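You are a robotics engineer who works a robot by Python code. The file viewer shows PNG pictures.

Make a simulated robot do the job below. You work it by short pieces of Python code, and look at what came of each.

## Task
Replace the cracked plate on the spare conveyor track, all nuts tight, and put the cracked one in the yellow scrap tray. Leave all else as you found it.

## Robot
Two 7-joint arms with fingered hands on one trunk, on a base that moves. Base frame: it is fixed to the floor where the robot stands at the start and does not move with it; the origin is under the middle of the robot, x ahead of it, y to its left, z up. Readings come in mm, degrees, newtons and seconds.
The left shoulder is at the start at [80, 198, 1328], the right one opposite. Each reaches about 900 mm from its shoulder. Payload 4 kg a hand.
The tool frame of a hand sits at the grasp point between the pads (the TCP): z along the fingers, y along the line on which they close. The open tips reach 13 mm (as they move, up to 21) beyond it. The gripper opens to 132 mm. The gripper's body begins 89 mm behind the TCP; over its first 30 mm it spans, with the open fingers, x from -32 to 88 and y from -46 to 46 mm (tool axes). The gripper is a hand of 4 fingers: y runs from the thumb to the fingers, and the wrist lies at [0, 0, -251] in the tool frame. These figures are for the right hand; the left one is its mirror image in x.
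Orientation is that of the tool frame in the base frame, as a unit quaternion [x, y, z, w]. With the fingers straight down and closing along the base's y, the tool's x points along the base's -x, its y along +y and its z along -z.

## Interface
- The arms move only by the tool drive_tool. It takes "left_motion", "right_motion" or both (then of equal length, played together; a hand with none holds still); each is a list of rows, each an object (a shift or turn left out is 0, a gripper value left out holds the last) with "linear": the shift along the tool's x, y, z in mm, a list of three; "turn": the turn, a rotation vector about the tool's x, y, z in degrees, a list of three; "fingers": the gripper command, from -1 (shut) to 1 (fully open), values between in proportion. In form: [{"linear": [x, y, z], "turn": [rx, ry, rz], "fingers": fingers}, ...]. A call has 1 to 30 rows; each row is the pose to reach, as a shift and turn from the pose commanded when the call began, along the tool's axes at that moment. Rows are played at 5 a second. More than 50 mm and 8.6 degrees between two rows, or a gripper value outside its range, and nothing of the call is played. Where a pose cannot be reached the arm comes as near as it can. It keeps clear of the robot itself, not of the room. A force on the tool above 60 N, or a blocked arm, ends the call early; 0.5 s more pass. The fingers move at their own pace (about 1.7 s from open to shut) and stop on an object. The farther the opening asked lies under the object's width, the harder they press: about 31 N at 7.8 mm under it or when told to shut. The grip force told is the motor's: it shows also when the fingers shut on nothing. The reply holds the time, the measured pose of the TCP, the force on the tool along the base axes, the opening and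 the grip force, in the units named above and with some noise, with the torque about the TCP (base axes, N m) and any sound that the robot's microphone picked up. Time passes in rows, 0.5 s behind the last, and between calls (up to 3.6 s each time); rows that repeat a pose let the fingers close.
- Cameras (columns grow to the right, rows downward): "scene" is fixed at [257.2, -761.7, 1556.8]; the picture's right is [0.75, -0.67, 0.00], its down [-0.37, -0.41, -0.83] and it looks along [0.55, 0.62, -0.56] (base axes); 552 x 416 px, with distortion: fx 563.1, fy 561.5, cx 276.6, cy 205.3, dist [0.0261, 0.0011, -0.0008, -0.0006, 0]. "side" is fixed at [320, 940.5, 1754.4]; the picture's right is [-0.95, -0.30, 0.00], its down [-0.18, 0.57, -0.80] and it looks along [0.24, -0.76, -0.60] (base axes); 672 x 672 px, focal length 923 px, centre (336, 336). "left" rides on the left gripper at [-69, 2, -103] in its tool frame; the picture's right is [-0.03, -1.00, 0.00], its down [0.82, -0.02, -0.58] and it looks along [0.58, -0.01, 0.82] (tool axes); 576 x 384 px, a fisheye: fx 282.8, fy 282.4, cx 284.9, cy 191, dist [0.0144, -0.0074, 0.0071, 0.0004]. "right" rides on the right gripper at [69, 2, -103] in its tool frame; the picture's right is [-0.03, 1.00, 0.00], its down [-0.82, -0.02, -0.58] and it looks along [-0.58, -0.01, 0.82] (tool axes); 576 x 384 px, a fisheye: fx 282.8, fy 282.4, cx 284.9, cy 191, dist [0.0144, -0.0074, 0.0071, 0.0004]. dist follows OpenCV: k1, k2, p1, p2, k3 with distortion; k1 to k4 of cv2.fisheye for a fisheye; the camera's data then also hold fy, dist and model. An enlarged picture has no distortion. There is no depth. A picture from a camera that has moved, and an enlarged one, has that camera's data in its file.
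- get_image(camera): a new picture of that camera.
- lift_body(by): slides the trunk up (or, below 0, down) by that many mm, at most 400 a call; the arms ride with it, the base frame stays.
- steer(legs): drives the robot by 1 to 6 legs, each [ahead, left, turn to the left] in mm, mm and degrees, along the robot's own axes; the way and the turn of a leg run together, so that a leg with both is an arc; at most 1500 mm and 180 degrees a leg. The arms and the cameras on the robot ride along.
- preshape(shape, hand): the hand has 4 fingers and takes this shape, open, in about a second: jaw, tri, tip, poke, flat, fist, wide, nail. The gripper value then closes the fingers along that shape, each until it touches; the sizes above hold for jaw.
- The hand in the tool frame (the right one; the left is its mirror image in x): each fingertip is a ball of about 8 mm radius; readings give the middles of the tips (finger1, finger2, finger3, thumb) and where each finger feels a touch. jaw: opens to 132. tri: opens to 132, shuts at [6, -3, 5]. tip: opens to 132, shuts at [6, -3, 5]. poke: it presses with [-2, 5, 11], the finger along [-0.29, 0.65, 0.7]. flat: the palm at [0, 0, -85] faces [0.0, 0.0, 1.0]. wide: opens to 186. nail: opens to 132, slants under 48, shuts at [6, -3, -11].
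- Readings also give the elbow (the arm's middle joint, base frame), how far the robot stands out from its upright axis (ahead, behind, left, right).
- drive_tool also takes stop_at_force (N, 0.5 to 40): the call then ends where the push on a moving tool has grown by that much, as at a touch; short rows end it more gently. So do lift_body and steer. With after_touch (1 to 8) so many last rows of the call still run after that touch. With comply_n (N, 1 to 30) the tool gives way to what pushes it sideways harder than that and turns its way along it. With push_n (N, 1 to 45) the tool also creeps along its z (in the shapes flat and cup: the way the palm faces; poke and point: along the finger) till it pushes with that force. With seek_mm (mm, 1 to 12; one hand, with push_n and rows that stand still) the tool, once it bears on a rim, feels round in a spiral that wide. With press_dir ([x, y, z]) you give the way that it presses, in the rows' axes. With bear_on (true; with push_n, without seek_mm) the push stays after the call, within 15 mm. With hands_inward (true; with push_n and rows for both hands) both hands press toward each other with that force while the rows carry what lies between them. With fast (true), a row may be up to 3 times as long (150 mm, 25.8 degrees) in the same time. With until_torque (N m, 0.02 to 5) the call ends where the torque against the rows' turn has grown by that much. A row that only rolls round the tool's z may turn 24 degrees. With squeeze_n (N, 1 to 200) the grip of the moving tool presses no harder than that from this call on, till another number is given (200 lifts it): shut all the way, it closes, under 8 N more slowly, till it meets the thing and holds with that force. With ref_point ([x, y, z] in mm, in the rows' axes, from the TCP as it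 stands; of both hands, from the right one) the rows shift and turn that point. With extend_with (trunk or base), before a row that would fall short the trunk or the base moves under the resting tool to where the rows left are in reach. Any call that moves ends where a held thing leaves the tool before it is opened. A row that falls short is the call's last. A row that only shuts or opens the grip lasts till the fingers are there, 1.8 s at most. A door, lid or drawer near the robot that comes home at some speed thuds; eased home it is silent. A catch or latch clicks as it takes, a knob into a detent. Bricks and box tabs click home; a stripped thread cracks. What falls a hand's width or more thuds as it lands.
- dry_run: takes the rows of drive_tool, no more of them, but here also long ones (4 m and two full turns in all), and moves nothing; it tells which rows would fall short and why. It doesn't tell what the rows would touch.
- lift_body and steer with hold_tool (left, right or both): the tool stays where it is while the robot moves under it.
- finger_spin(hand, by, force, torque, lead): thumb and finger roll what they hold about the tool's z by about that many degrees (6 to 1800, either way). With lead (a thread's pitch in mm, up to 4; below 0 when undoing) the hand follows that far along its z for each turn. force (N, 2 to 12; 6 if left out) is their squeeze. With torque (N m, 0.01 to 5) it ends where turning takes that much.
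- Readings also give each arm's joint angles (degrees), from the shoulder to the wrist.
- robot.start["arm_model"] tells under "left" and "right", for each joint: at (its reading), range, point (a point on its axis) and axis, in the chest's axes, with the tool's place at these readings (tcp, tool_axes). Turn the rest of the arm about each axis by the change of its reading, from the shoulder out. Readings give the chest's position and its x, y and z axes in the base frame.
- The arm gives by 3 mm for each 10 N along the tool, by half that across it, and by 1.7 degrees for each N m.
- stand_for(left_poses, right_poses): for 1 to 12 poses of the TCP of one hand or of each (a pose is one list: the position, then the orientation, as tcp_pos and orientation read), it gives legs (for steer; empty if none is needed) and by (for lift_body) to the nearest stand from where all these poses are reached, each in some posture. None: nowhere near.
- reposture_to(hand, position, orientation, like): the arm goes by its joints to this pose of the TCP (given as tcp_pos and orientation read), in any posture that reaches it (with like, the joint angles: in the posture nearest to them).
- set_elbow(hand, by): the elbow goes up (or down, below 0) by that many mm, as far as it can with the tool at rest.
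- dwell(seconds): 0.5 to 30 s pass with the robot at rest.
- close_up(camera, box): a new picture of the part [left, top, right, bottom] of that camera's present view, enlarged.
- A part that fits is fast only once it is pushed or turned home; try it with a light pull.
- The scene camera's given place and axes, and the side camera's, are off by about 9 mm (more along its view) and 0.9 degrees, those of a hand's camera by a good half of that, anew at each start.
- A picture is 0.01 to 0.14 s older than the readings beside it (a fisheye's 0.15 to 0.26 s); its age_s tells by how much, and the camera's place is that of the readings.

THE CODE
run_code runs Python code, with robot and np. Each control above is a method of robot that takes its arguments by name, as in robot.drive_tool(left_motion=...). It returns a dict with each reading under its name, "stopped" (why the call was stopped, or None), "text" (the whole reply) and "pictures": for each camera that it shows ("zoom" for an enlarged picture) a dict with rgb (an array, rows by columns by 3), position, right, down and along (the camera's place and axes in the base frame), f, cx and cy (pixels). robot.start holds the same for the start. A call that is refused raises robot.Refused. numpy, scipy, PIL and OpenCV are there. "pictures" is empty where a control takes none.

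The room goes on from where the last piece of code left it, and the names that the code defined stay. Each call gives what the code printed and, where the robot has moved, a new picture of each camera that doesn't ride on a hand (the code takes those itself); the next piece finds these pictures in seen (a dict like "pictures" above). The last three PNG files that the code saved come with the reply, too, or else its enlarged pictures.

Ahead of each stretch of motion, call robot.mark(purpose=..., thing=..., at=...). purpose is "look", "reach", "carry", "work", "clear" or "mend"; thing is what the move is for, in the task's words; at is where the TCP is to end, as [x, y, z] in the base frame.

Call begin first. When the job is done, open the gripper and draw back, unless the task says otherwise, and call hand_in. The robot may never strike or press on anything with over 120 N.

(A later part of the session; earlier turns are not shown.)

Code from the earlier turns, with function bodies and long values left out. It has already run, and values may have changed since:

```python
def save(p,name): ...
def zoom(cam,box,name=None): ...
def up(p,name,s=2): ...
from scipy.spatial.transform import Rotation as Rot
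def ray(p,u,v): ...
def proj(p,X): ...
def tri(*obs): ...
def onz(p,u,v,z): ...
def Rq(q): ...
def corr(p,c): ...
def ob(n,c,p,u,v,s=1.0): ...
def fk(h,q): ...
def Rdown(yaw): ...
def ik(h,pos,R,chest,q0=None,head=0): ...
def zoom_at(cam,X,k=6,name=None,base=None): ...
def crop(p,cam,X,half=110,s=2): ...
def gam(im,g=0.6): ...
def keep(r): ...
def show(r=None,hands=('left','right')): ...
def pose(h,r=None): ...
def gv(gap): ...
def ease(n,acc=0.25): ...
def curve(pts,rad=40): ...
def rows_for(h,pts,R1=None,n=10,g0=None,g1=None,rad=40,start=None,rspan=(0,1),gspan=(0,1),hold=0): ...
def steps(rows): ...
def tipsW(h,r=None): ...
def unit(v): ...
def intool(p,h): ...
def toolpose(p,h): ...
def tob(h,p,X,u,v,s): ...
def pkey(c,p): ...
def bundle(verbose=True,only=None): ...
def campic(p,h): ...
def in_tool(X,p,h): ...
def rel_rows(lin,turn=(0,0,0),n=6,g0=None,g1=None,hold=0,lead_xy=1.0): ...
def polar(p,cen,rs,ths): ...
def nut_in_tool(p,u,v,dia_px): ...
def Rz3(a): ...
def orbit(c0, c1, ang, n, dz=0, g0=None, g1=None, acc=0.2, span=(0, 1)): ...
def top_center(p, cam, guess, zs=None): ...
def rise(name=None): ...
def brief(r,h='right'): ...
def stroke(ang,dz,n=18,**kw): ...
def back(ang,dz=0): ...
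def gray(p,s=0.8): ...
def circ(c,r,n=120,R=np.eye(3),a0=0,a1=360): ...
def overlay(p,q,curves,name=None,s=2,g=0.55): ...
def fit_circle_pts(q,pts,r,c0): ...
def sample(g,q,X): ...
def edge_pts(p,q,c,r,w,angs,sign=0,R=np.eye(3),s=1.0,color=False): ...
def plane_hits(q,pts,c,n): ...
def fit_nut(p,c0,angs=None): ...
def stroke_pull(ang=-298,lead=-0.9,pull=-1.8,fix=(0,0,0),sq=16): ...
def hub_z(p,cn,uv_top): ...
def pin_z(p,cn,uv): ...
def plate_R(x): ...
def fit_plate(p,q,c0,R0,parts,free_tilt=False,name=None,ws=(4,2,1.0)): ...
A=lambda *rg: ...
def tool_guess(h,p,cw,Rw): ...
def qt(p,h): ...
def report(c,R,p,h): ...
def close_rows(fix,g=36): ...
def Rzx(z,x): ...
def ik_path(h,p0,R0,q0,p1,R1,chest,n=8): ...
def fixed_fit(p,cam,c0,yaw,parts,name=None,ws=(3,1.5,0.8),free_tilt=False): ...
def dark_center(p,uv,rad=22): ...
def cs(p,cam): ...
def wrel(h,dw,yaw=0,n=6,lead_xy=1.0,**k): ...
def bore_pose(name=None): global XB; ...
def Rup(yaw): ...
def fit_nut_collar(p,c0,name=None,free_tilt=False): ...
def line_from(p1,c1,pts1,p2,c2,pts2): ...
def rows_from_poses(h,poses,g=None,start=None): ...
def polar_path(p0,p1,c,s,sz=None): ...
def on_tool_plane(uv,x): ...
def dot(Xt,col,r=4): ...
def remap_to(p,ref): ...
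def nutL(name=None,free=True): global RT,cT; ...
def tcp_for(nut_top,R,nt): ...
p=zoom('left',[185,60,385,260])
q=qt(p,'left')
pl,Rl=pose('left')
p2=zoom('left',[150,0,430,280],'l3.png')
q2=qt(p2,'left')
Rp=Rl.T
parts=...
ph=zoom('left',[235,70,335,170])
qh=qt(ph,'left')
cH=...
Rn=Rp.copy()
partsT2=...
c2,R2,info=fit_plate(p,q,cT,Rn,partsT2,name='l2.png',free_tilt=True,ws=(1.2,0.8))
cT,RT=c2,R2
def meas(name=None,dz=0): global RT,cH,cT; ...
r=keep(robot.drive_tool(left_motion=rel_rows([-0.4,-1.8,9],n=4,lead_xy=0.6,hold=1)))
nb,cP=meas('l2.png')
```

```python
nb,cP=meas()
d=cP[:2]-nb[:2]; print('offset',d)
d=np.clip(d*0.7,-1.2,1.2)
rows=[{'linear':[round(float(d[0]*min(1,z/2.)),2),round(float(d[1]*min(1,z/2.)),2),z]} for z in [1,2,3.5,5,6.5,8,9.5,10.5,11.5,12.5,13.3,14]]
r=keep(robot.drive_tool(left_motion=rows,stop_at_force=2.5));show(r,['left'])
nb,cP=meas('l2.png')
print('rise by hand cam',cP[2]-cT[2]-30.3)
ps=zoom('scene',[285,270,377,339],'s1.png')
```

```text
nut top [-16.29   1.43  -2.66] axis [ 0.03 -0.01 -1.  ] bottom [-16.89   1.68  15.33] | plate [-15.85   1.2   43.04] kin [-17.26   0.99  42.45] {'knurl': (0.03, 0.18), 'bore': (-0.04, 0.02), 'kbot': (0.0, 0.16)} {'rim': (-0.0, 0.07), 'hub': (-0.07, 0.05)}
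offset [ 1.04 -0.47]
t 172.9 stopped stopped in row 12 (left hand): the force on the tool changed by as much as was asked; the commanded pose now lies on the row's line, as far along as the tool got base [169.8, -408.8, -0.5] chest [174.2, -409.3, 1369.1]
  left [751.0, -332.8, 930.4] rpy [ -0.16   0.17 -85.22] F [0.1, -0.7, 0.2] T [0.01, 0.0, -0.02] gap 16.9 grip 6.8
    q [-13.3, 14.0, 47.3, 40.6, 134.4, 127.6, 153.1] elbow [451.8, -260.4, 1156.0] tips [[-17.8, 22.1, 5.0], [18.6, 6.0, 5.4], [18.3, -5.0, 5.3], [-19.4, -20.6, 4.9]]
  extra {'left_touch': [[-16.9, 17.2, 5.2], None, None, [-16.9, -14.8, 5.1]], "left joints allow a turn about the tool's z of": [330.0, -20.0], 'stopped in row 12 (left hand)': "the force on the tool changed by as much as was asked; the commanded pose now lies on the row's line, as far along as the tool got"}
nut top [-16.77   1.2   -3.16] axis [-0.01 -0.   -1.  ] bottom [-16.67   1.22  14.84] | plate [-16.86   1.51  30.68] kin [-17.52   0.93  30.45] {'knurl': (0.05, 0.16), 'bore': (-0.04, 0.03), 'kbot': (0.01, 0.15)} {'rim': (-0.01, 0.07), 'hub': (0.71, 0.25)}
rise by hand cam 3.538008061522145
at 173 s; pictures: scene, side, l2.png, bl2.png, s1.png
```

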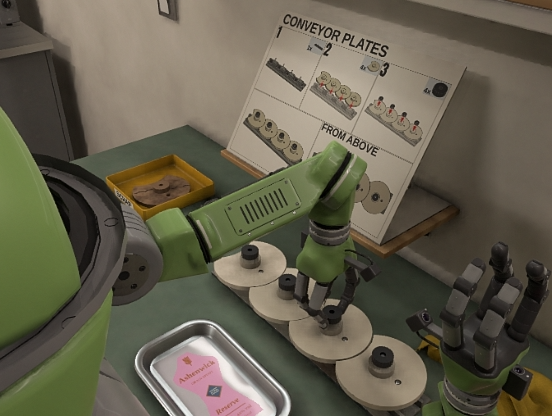

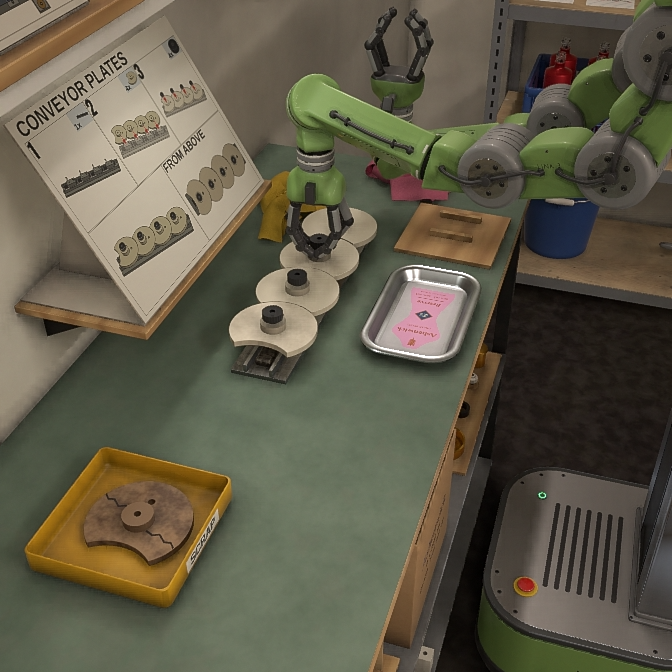

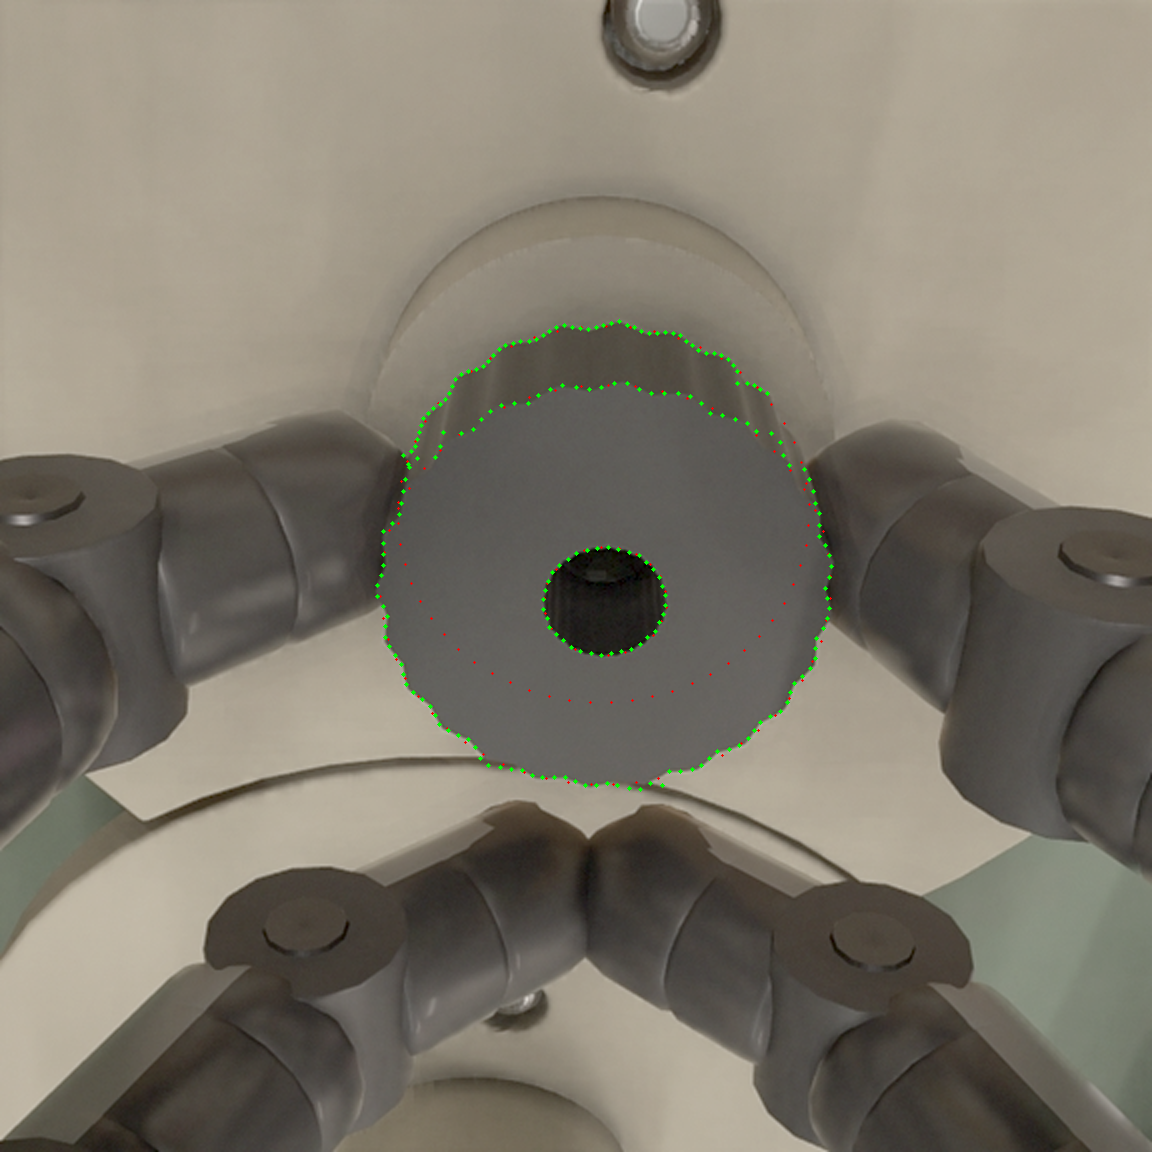

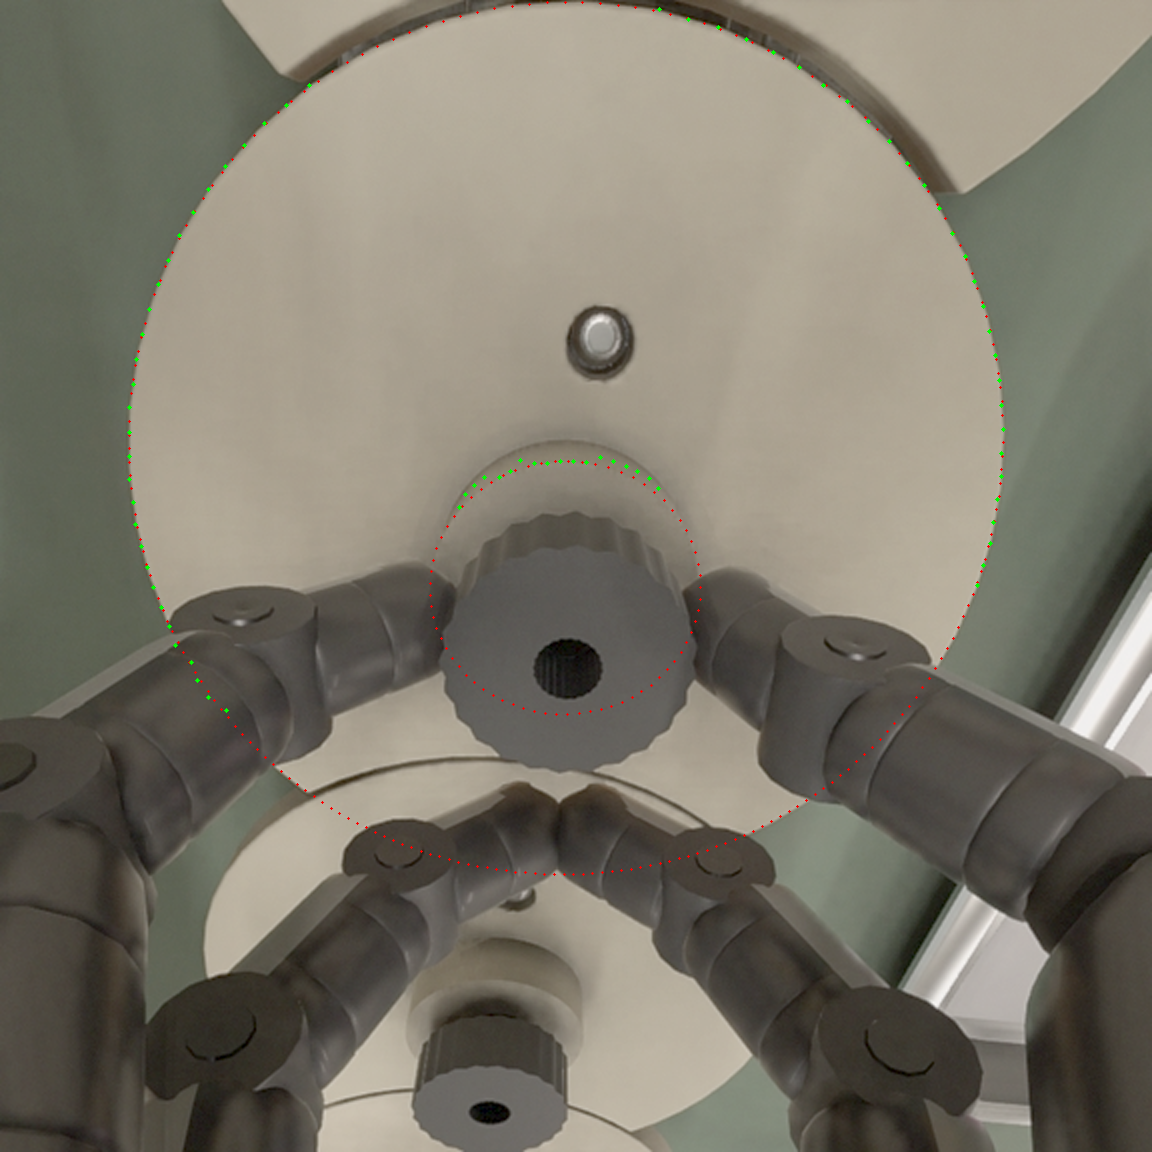

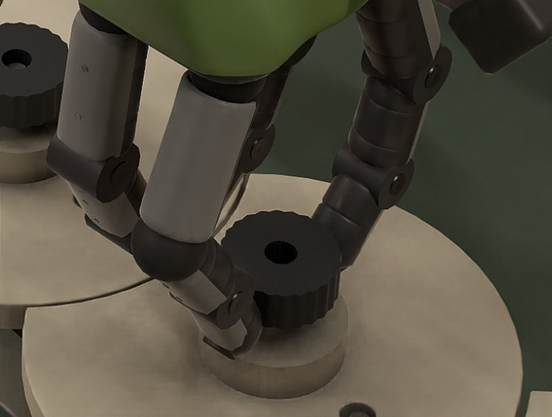

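```python
AXL=(-16.8,1.2)
def strokeL(ang,dz,n=18,close=True,**kw):
    r=keep(robot.drive_tool(left_motion=([{'fingers':-1}] if close else [])+orbit(AXL,AXL,ang,n,dz=dz),fast=True,**kw));brief(r,'left')
    ex={k:v for k,v in r.items() if 'sound' in k or 'heard' in k}
    if ex: print(ex)
    return r
def backL(ang,dz=0,n=15):
    r=keep(robot.drive_tool(left_motion=[{'fingers':gv(44)}]+orbit(AXL,AXL,ang,n,dz=dz),fast=True));brief(r,'left');return r
rows=orbit(AXL,AXL,312,18,dz=1.5);print(steps(rows));print(robot.dry_run(left_motion=rows)['text'])
print('rise',rise()[:2])
robot.mark(purpose='work',thing='nut',at=[753,-350,929])
r=strokeL(312,1.5,close=False,until_torque=0.3,squeeze_n=16)
print(r['text'])
print('rise',rise('s1.png')[:2])
p=zoom('left',[185,60,385,260],'l2.png')
```

```text
(np.float64(6.1), np.float64(20.9))
every row is in reach
left fingertips at the last pose, as now bent (base frame): [[766.0, -333.0, 923.0], [728.0, -323.0, 923.0], [721.0, -333.0, 923.0], [741.0, -368.0, 923.0]]
rise (np.float64(4.7), 15.0)
176.9 None [739.2, -340.4, 928.8] yaw -37.1 F [0.6, 0.2, 2.1] T [-0.05, 0.01, 0.04] gap 15.9 15.8 q [-14.4, 8.0, 70.9, 14.2, 142.6, 113.6, -149.4]
t: 176.9
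left_tcp_pos: [739.2, -340.4, 928.8]
left_orientation: [0.318, 0.948, 0.0, 0.001]
left_contact_force: [0.6, 0.2, 2.1]
left_ft_torque: [-0.05, 0.01, 0.04]
left_finger_gap: 15.9
left_grasp_force: 15.8
left_shape: jaw
left_fingertips: [[-17.1, 21.8, 3.9], [17.3, 6.3, 3.6], [17.7, -3.2, 5.3], [-17.9, -19.0, 4.0]]
left_touch: [[-16.6, 17.1, 3.9], -, -, [-17.6, -15.2, 5.0]]
left_joint angles: [-14.4, 8.0, 70.9, 14.2, 142.6, 113.6, -149.4]
left_elbow: [440.2, -261.0, 1199.7]
right_tcp_pos: [686.8, -615.5, 1224.8]
right_orientation: [-0.003, -0.002, 0.706, 0.708]
right_contact_force: [0.0, -0.1, -0.3]
right_ft_torque: [0.03, 0.02, -0.01]
right_finger_gap: 22.8
right_grasp_force: 0.0
right_shape: jaw
right_fingertips: [[17.9, 18.6, 5.9], [-18.7, 18.8, 5.3], [-18.0, -18.0, 5.1], [18.2, -19.3, 5.5]]
right_joint angles: [0.8, 8.7, 26.0, 41.9, -47.7, 131.0, -46.4]
right_elbow: [398.9, -609.0, 1081.7]
left joints allow a turn about the tool's z of: [20.0, -340.0]
trunk travel left (down, up): [-777.0, 63.0]
robot x, y, heading: [169.8, -408.8, -0.5]
stands out: [652.0, 275.0, 280.0, 275.0]
chest position: [173.3, -408.6, 1365.5]
chest axes: [[1.0, -0.0088, -0.0026], [0.0088, 1.0, 0.0006], [0.0026, -0.0006, 1.0]]
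rise (np.float64(3.2), 11.1)
at 177 s; pictures: scene, side, s1.png, l2.png
```

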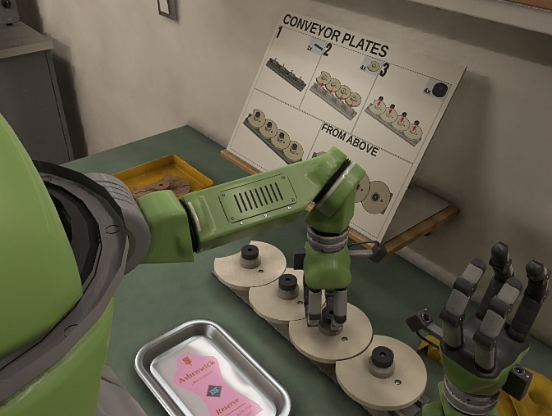

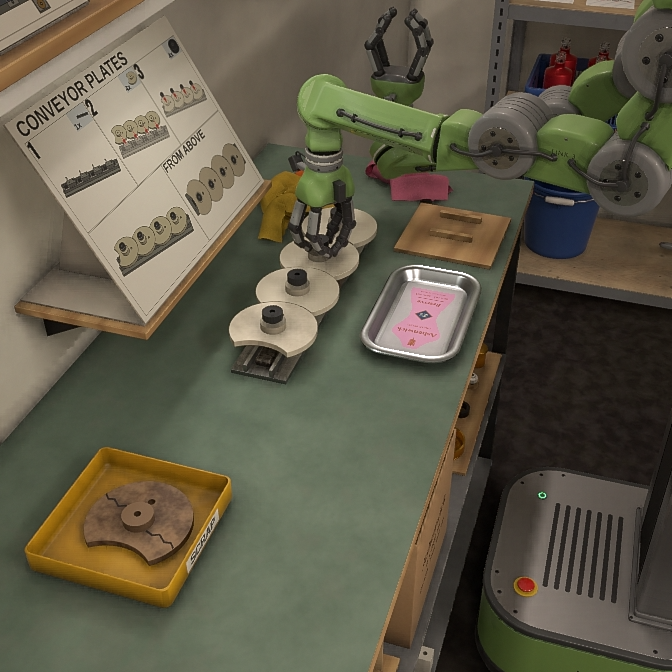

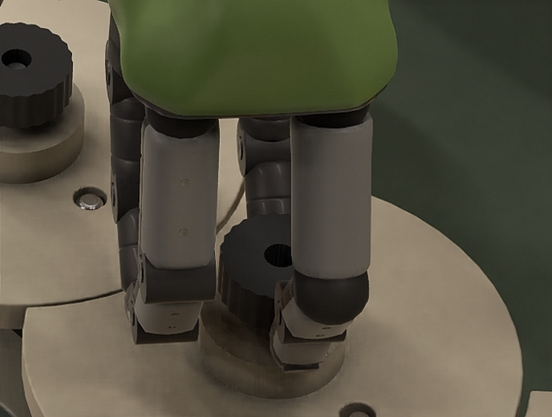

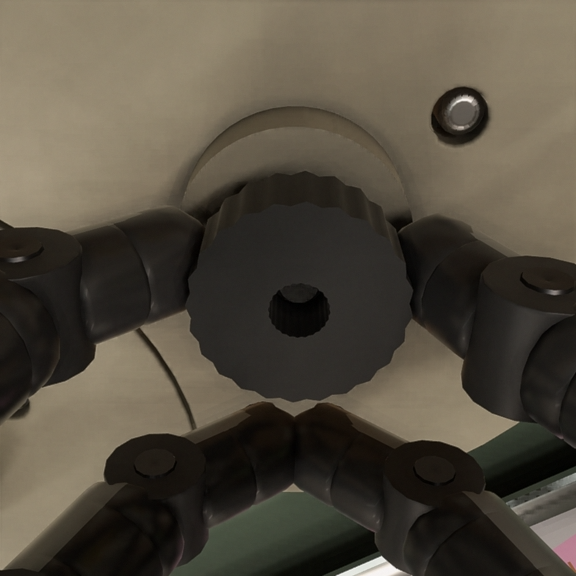

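```python
nb,cP=meas()
robot.mark(purpose='work',thing='nut',at=[753,-350,927])
dzb=float(np.clip(cT[2]+2.3,-1.5,1.0))
print('dz back',dzb)
r=backL(-312,dz=dzb)
print('rise',rise('s1.png')[:2])
r=strokeL(312,0.87,until_torque=0.3)
if r['stopped'] is None:
    r=backL(-312)
    print('rise',rise('s2.png')[:2])
    nb,cP=meas('l2.png')
```

```text
nut top [-15.59   1.65  -3.89] axis [ 0.    0.01 -1.  ] bottom [-15.6    1.5   14.11] | plate [-15.95   2.26  28.93] kin [-17.04   0.75  28.93] {'knurl': (0.03, 0.19), 'bore': (-0.02, 0.04), 'kbot': (0.01, 0.18)} {'rim': (0.01, 0.05), 'hub': (-0.04, 0.37)}
dz back -1.5
181.5 None [751.2, -332.9, 929.0] yaw -84.7 F [-1.0, 0.3, -0.1] T [0.01, 0.02, 0.0] gap 44.3 0.0 q [-13.2, 20.1, 29.6, 57.1, 129.1, 135.8, 147.9]
rise (np.float64(3.6), 15.0)
186.3 None [737.9, -339.3, 928.5] yaw -37.1 F [1.1, 2.6, 0.3] T [0.01, 0.0, 0.08] gap 18.7 15.6 q [-14.4, 7.9, 69.0, 16.3, 142.0, 114.4, -150.1]
191.0 None [750.5, -331.3, 930.2] yaw -85.1 F [0.4, 0.1, 0.3] T [0.01, -0.05, -0.02] gap 44.2 0.0 q [-13.2, 21.1, 26.5, 59.8, 128.0, 137.1, 146.8]
rise (np.float64(2.9), 15.0)
nut top [-17.41   1.45  -5.36] axis [ 0.07  0.01 -1.  ] bottom [-18.67   1.34  12.6 ] | plate [-17.15   0.43  29.51] kin [-19.02   1.21  30.27] {'knurl': (0.11, 0.32), 'bore': (0.07, 0.41), 'kbot': (-0.21, 0.29)} {'rim': (-0.02, 0.06), 'hub': (0.09, 0.25)}
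at 191 s; pictures: scene, side, s2.png, l2.png, bl2.png
```

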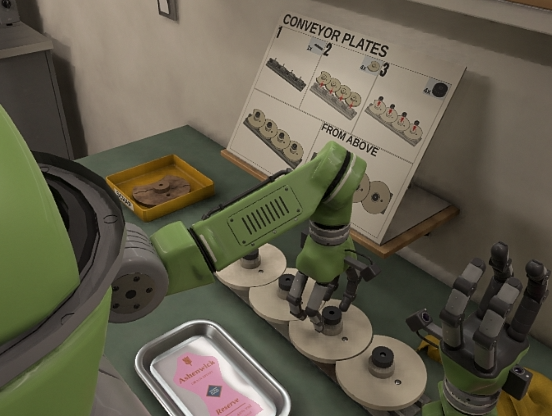

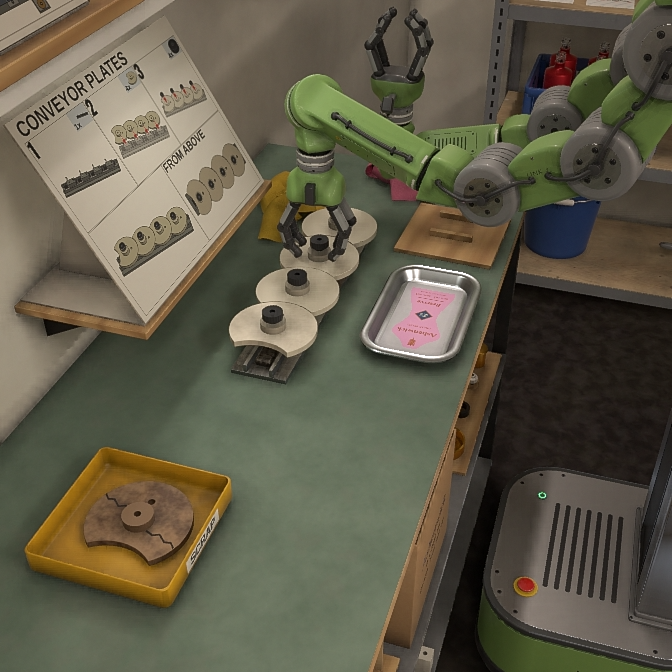

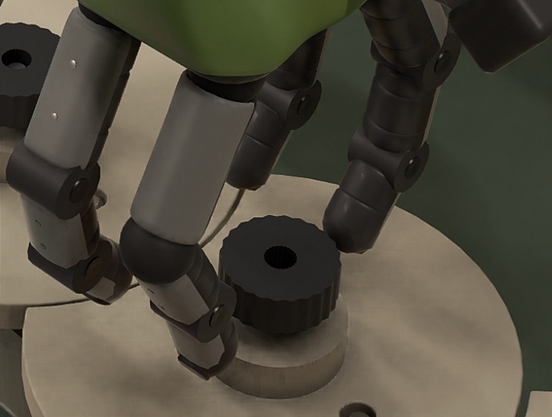

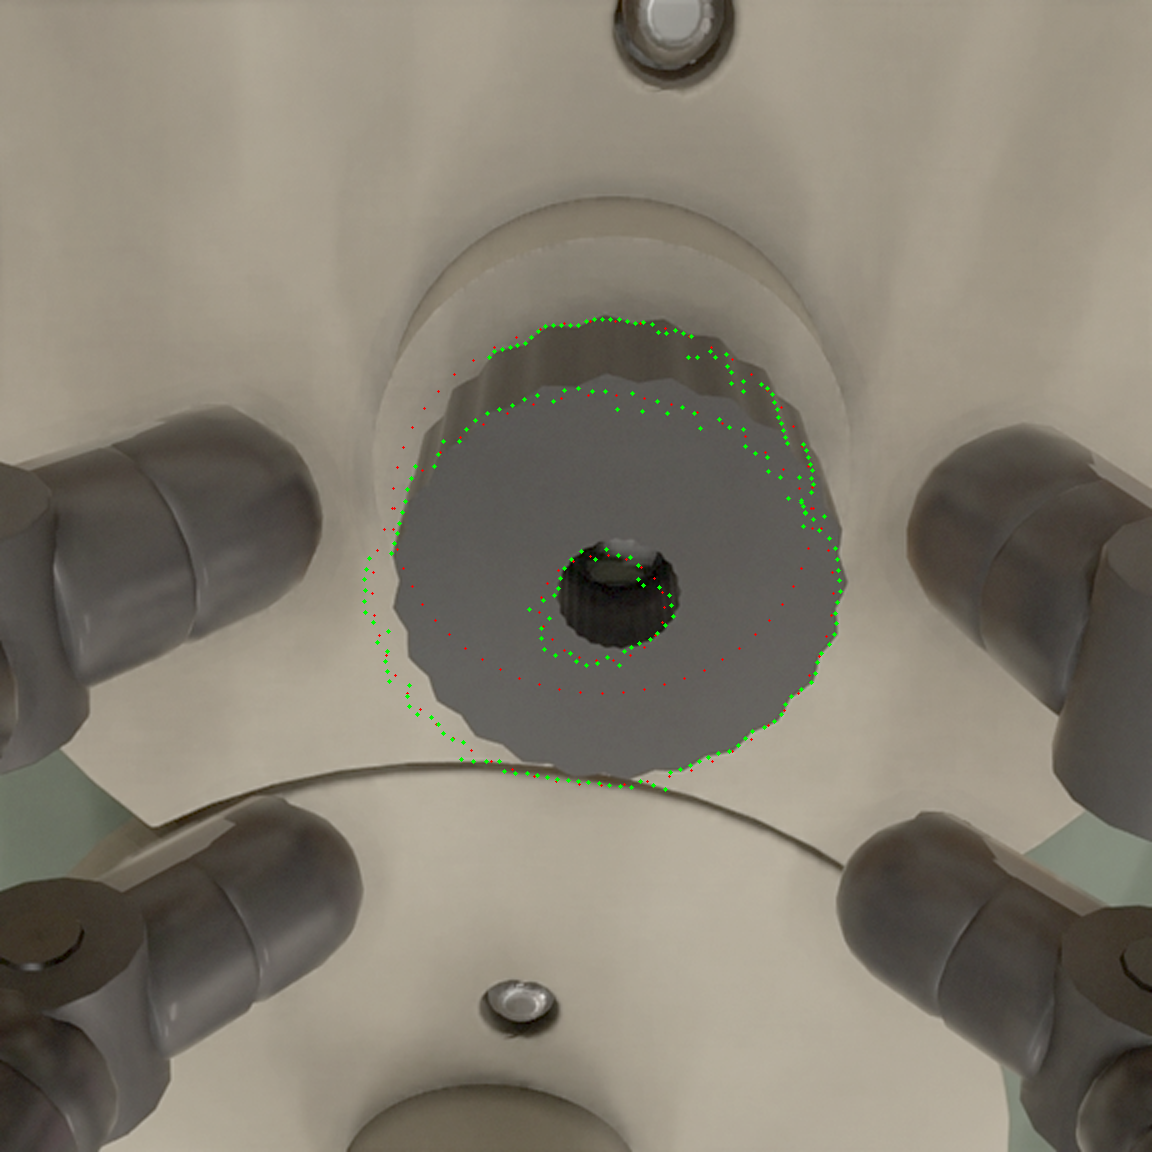

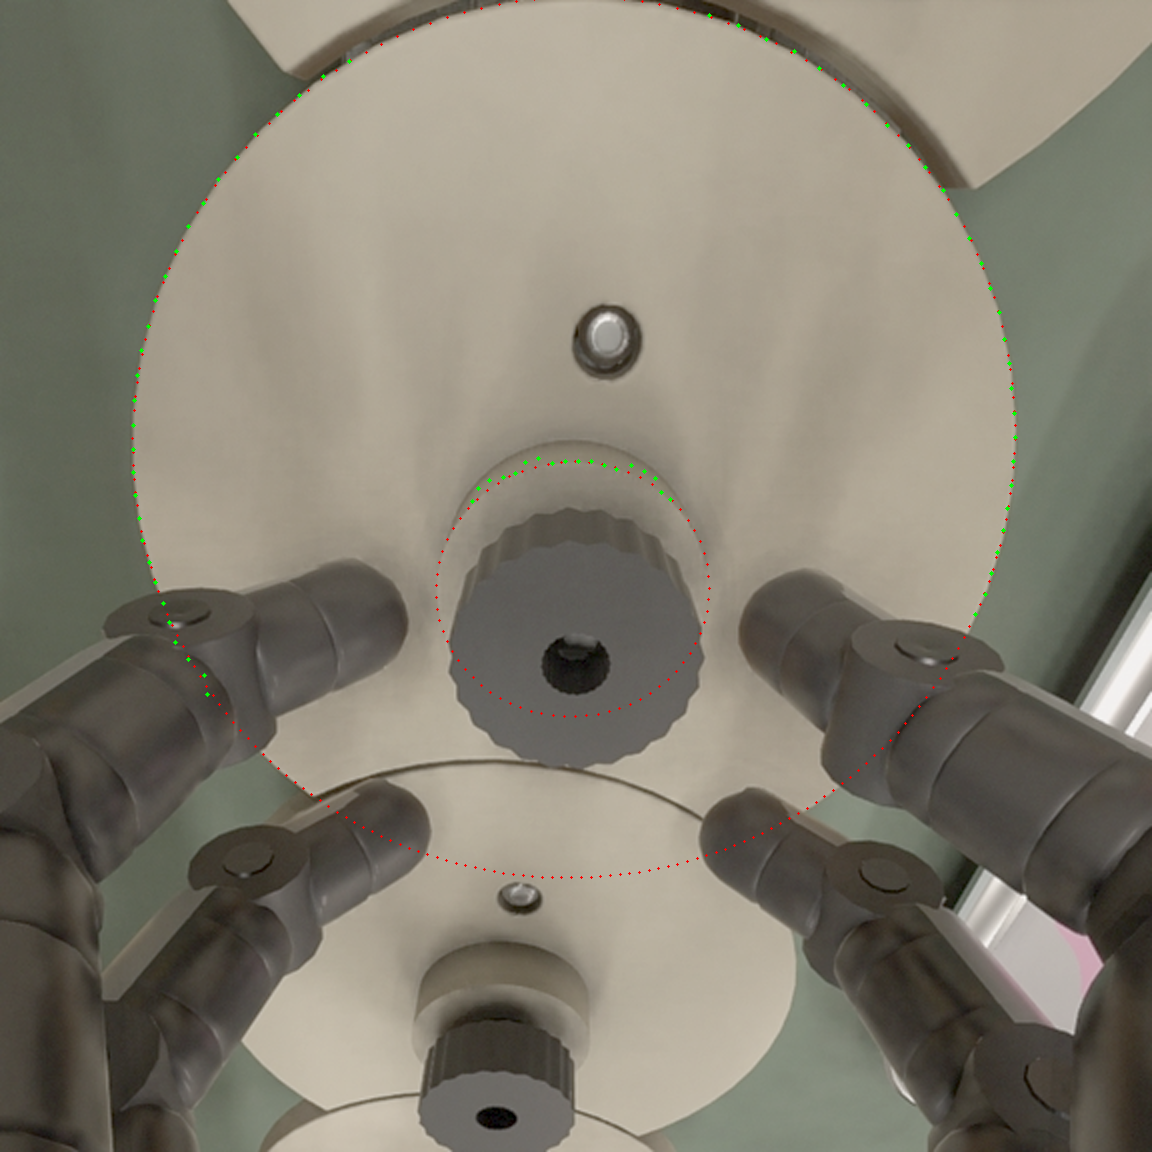

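```python
def axT(r):
    p=np.array(r['left_tcp_pos']);F=np.array(r['left_contact_force']);T=np.array(r['left_ft_torque']);d=(np.array([753.3,-350.1,0])-p)/1000
    return round(float(T[2]-(d[0]*F[1]-d[1]*F[0])),3)
robot.mark(purpose='work',thing='nut',at=[753,-350,927])
for k in range(2):
    r=strokeL(312,0.87,until_torque=0.3); print('axis torque',axT(r))
    if r['stopped'] is not None: break
    r=backL(-312)
    print('rise',rise('s%d.png'%k)[:2])
p=zoom('left',[185,60,385,260]); q=qt(p,'left')
cT,RT,i1=fit_plate(p,q,[-17.3,0.5,-2.5],pose('left')[1].T,partsT2,name='l2.png',ws=(2,1.2,0.8));print(cT,i1)
```

```text
195.8 None [738.1, -339.7, 928.6] yaw -37.5 F [-3.8, 0.7, 0.6] T [0.03, 0.0, 0.0] gap 17.6 15.8 q [-14.2, 7.9, 67.9, 17.3, 142.5, 114.1, -150.3]
axis torque 0.029
200.4 None [748.5, -331.8, 927.8] yaw -84.7 F [-0.5, -0.5, 0.1] T [0.01, -0.02, 0.0] gap 44.2 0.0 q [-13.3, 20.9, 26.0, 59.8, 128.7, 136.0, 147.9]
rise (np.float64(2.1), 15.0)
205.3 None [739.0, -341.0, 926.3] yaw -37.6 F [3.0, -2.5, 0.6] T [0.0, 0.02, 0.02] gap 14.4 16.0 q [-14.4, 8.1, 65.5, 20.2, 141.8, 115.0, -150.8]
axis torque 0.028
209.9 None [748.4, -331.5, 926.8] yaw -85.1 F [0.0, -0.3, 1.4] T [0.03, -0.01, -0.02] gap 44.0 0.1 q [-13.3, 22.3, 23.2, 61.2, 129.1, 136.0, 147.8]
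rise (np.float64(1.3), 15.0)
[-16.42   1.57  -2.9 ] {'knurl': (0.05, 0.18), 'bore': (-0.02, 0.05), 'kbot': (-0.03, 0.16)}
at 210 s; pictures: scene, side, s0.png, s1.png, l2.png
```

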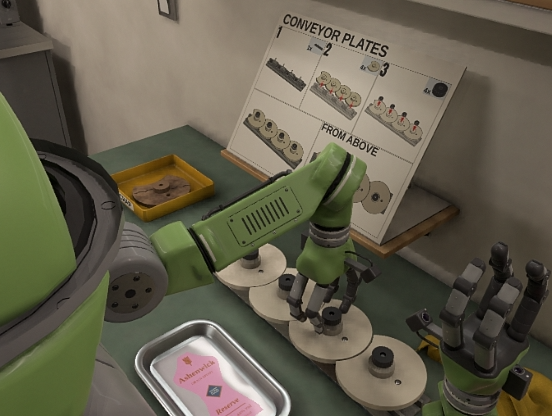

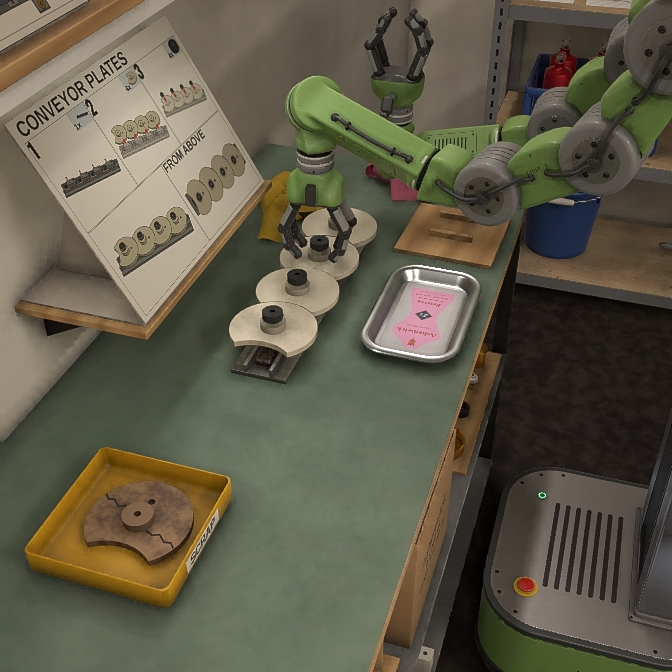

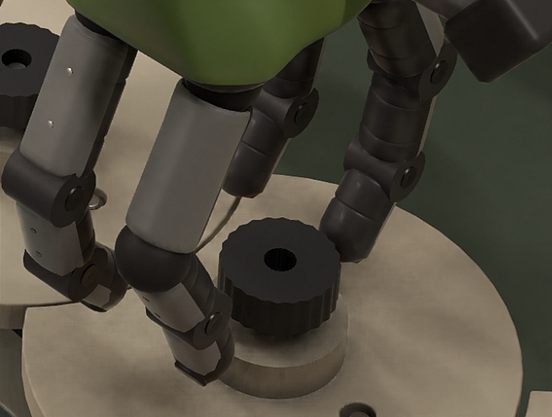

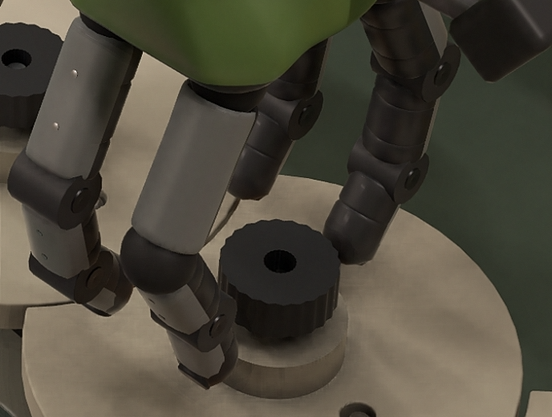

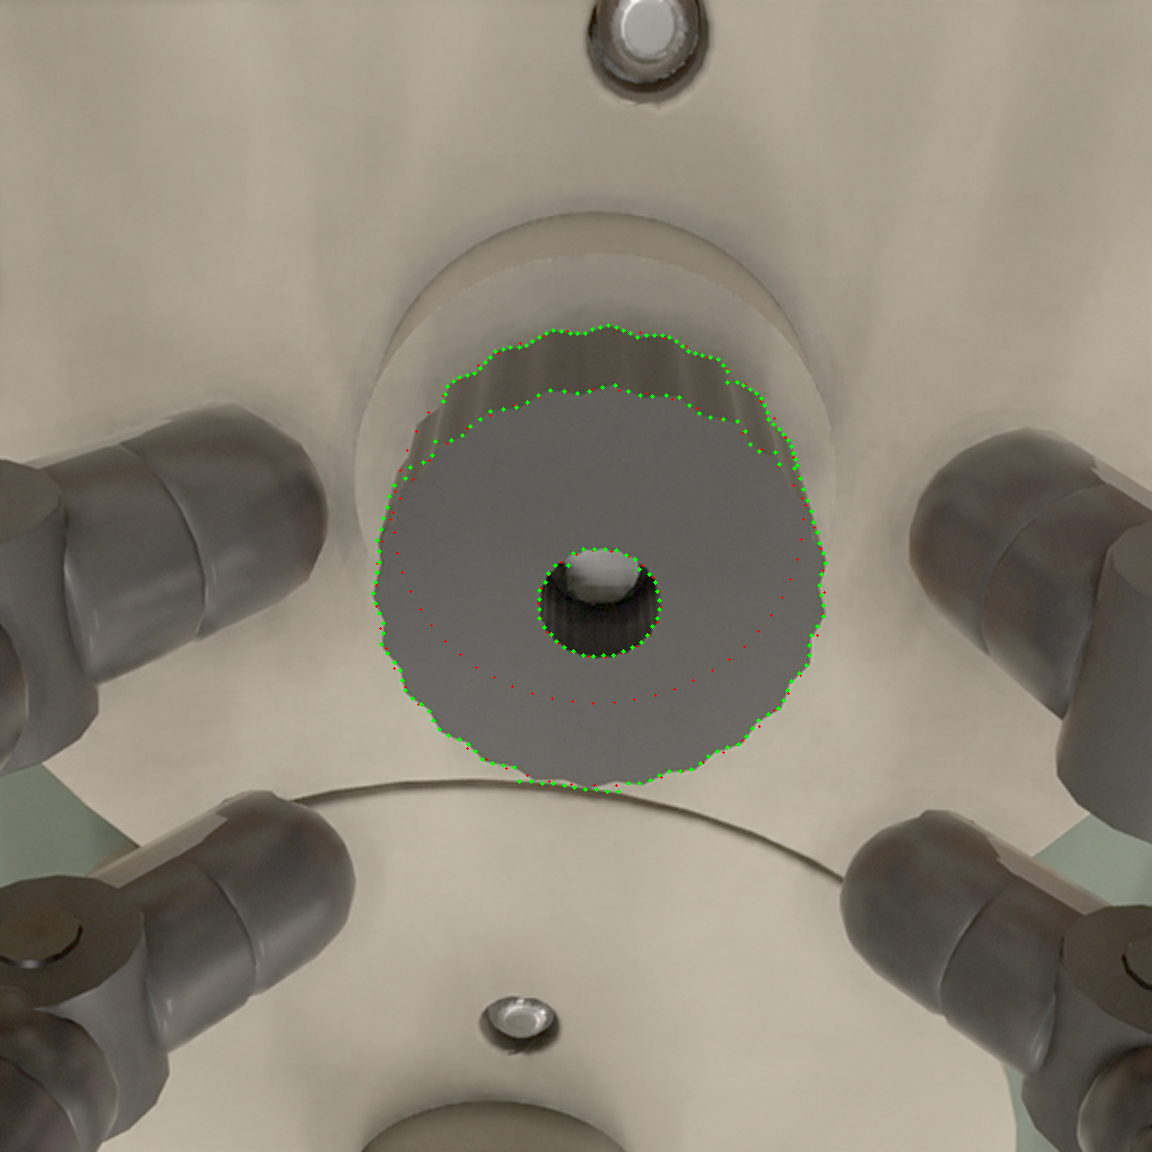

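```python
robot.mark(purpose='work',thing='nut',at=[753,-350,926])
r=strokeL(312,0.8,until_torque=0.25); print('axis torque',axT(r))
if r['stopped'] is None:
    r=backL(-290,dz=-0.5)
    print('rise',rise('s0.png')[:2])
    p=zoom('left',[185,60,385,260]); q=qt(p,'left')
    cT,RT,i1=fit_plate(p,q,[-16.8,1,-2.5],pose('left')[1].T,partsT2,name='l2.png',ws=(2,1.2,0.8));print(cT,i1)
```

```text
215.2 None [736.6, -338.6, 926.2] yaw -37.2 F [-0.4, 1.0, -2.6] T [0.09, 0.08, 0.06] gap 15.0 16.2 q [-14.4, 8.1, 65.6, 19.7, 141.8, 114.9, -150.4]
axis torque 0.048
220.6 None [757.7, -331.3, 926.4] yaw -107.2 F [0.0, 0.2, 0.8] T [-0.01, 0.0, 0.02] gap 44.8 0.0 q [-13.0, 23.2, 24.1, 58.1, 130.9, 133.2, 127.1]
rise (np.float64(0.3), 13.7)
[-17.89   0.44  -2.69] {'knurl': (0.01, 0.21), 'bore': (-0.04, 0.05), 'kbot': (0.01, 0.13)}
at 221 s; pictures: scene, side, s0.png, l2.png
```

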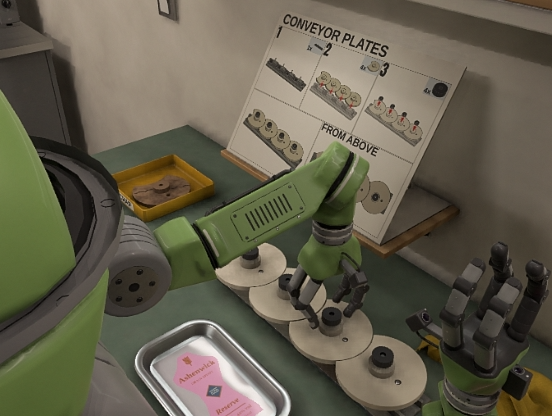

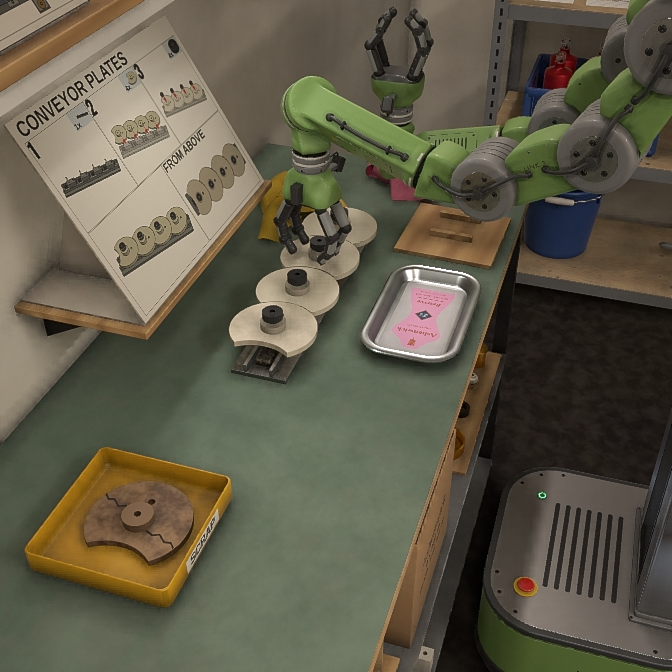

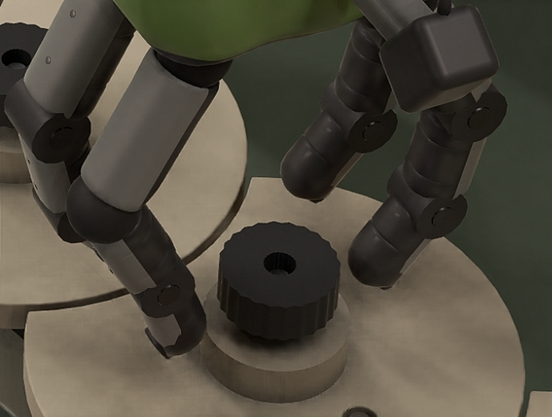

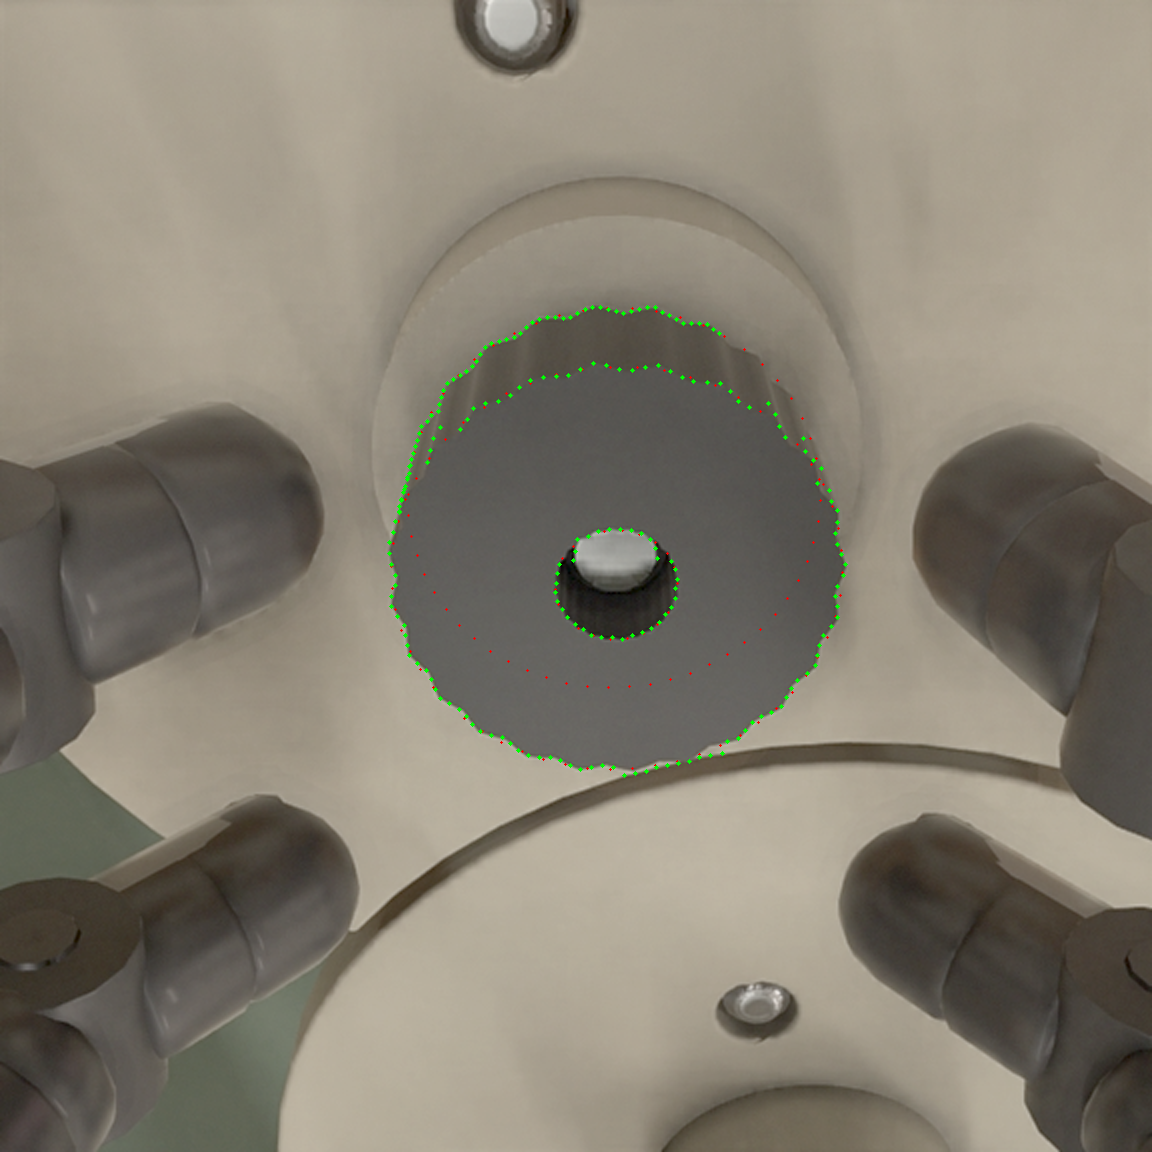

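```python
robot.mark(purpose='work',thing='nut',at=[753,-350,926])
AXL=(-17.3,0.8)
rows=[{'fingers':-1}]
for i in range(1,30):
    a=8.4*i-4
    c=np.array([AXL[0],AXL[1],0.]); lin=c-Rz3(a)@c+[0,0,a/360.]
    rows.append({'linear':[round(float(x),2) for x in lin],'turn':[0,0,round(a,2)]})
y0=Rot.from_matrix(pose('left')[1]@np.diag([-1.,1,-1])).as_euler('xyz',degrees=True)[2]
r=keep(robot.drive_tool(left_motion=rows,until_torque=0.25,squeeze_n=200));brief(r,'left');print('axis torque',axT(r))
print(r['text'])
p=zoom('left',[185,60,385,260],'l2.png')
print('rise',rise('s0.png')[:2])
```

```text
228.5 None [735.7, -355.2, 924.6] yaw 13.1 F [-0.9, -2.2, 0.6] T [0.0, 0.08, 0.07] gap 16.7 30.6 q [-16.0, 9.3, 58.2, 28.7, 139.8, 118.6, -100.6]
axis torque 0.104
t: 228.5
left_tcp_pos: [735.7, -355.2, 924.6]
left_orientation: [-0.114, 0.994, 0.002, -0.001]
left_contact_force: [-0.9, -2.2, 0.6]
left_ft_torque: [0.0, 0.08, 0.07]
left_finger_gap: 16.7
left_grasp_force: 30.6
left_shape: jaw
left_fingertips: [[-18.3, 21.5, 4.4], [17.8, 4.0, 4.4], [18.3, -4.6, 4.2], [-18.0, -18.6, 4.3]]
left_touch: [[-18.8, 15.8, 6.3], -, -, [-18.2, -14.7, 4.3]]
left_joint angles: [-16.0, 9.3, 58.2, 28.7, 139.8, 118.6, -100.6]
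left_elbow: [437.8, -265.6, 1181.9]
right_tcp_pos: [687.9, -615.6, 1225.6]
right_orientation: [-0.003, -0.003, 0.706, 0.708]
right_contact_force: [-0.5, 0.4, 0.3]
right_ft_torque: [-0.04, 0.0, -0.03]
right_finger_gap: 22.8
right_grasp_force: 0.1
right_shape: jaw
right_fingertips: [[17.9, 18.6, 5.9], [-18.7, 18.8, 5.3], [-18.0, -18.0, 5.1], [18.2, -19.3, 5.5]]
right_joint angles: [0.8, 17.3, 5.9, 54.0, -47.0, 129.8, -45.6]
right_elbow: [394.1, -611.0, 1079.7]
left joints allow a turn about the tool's z of: [70.0, -280.0]
trunk travel left (down, up): [-785.0, 55.0]
robot x, y, heading: [169.8, -408.8, -0.5]
stands out: [660.0, 275.0, 280.0, 275.0]
chest position: [173.3, -408.6, 1377.0]
chest axes: [[1.0, -0.0089, -0.0027], [0.0089, 1.0, 0.0009], [0.0027, -0.0009, 1.0]]
rise (np.float64(0.1), 10.2)
at 229 s; pictures: scene, side, l2.png, s0.png
```

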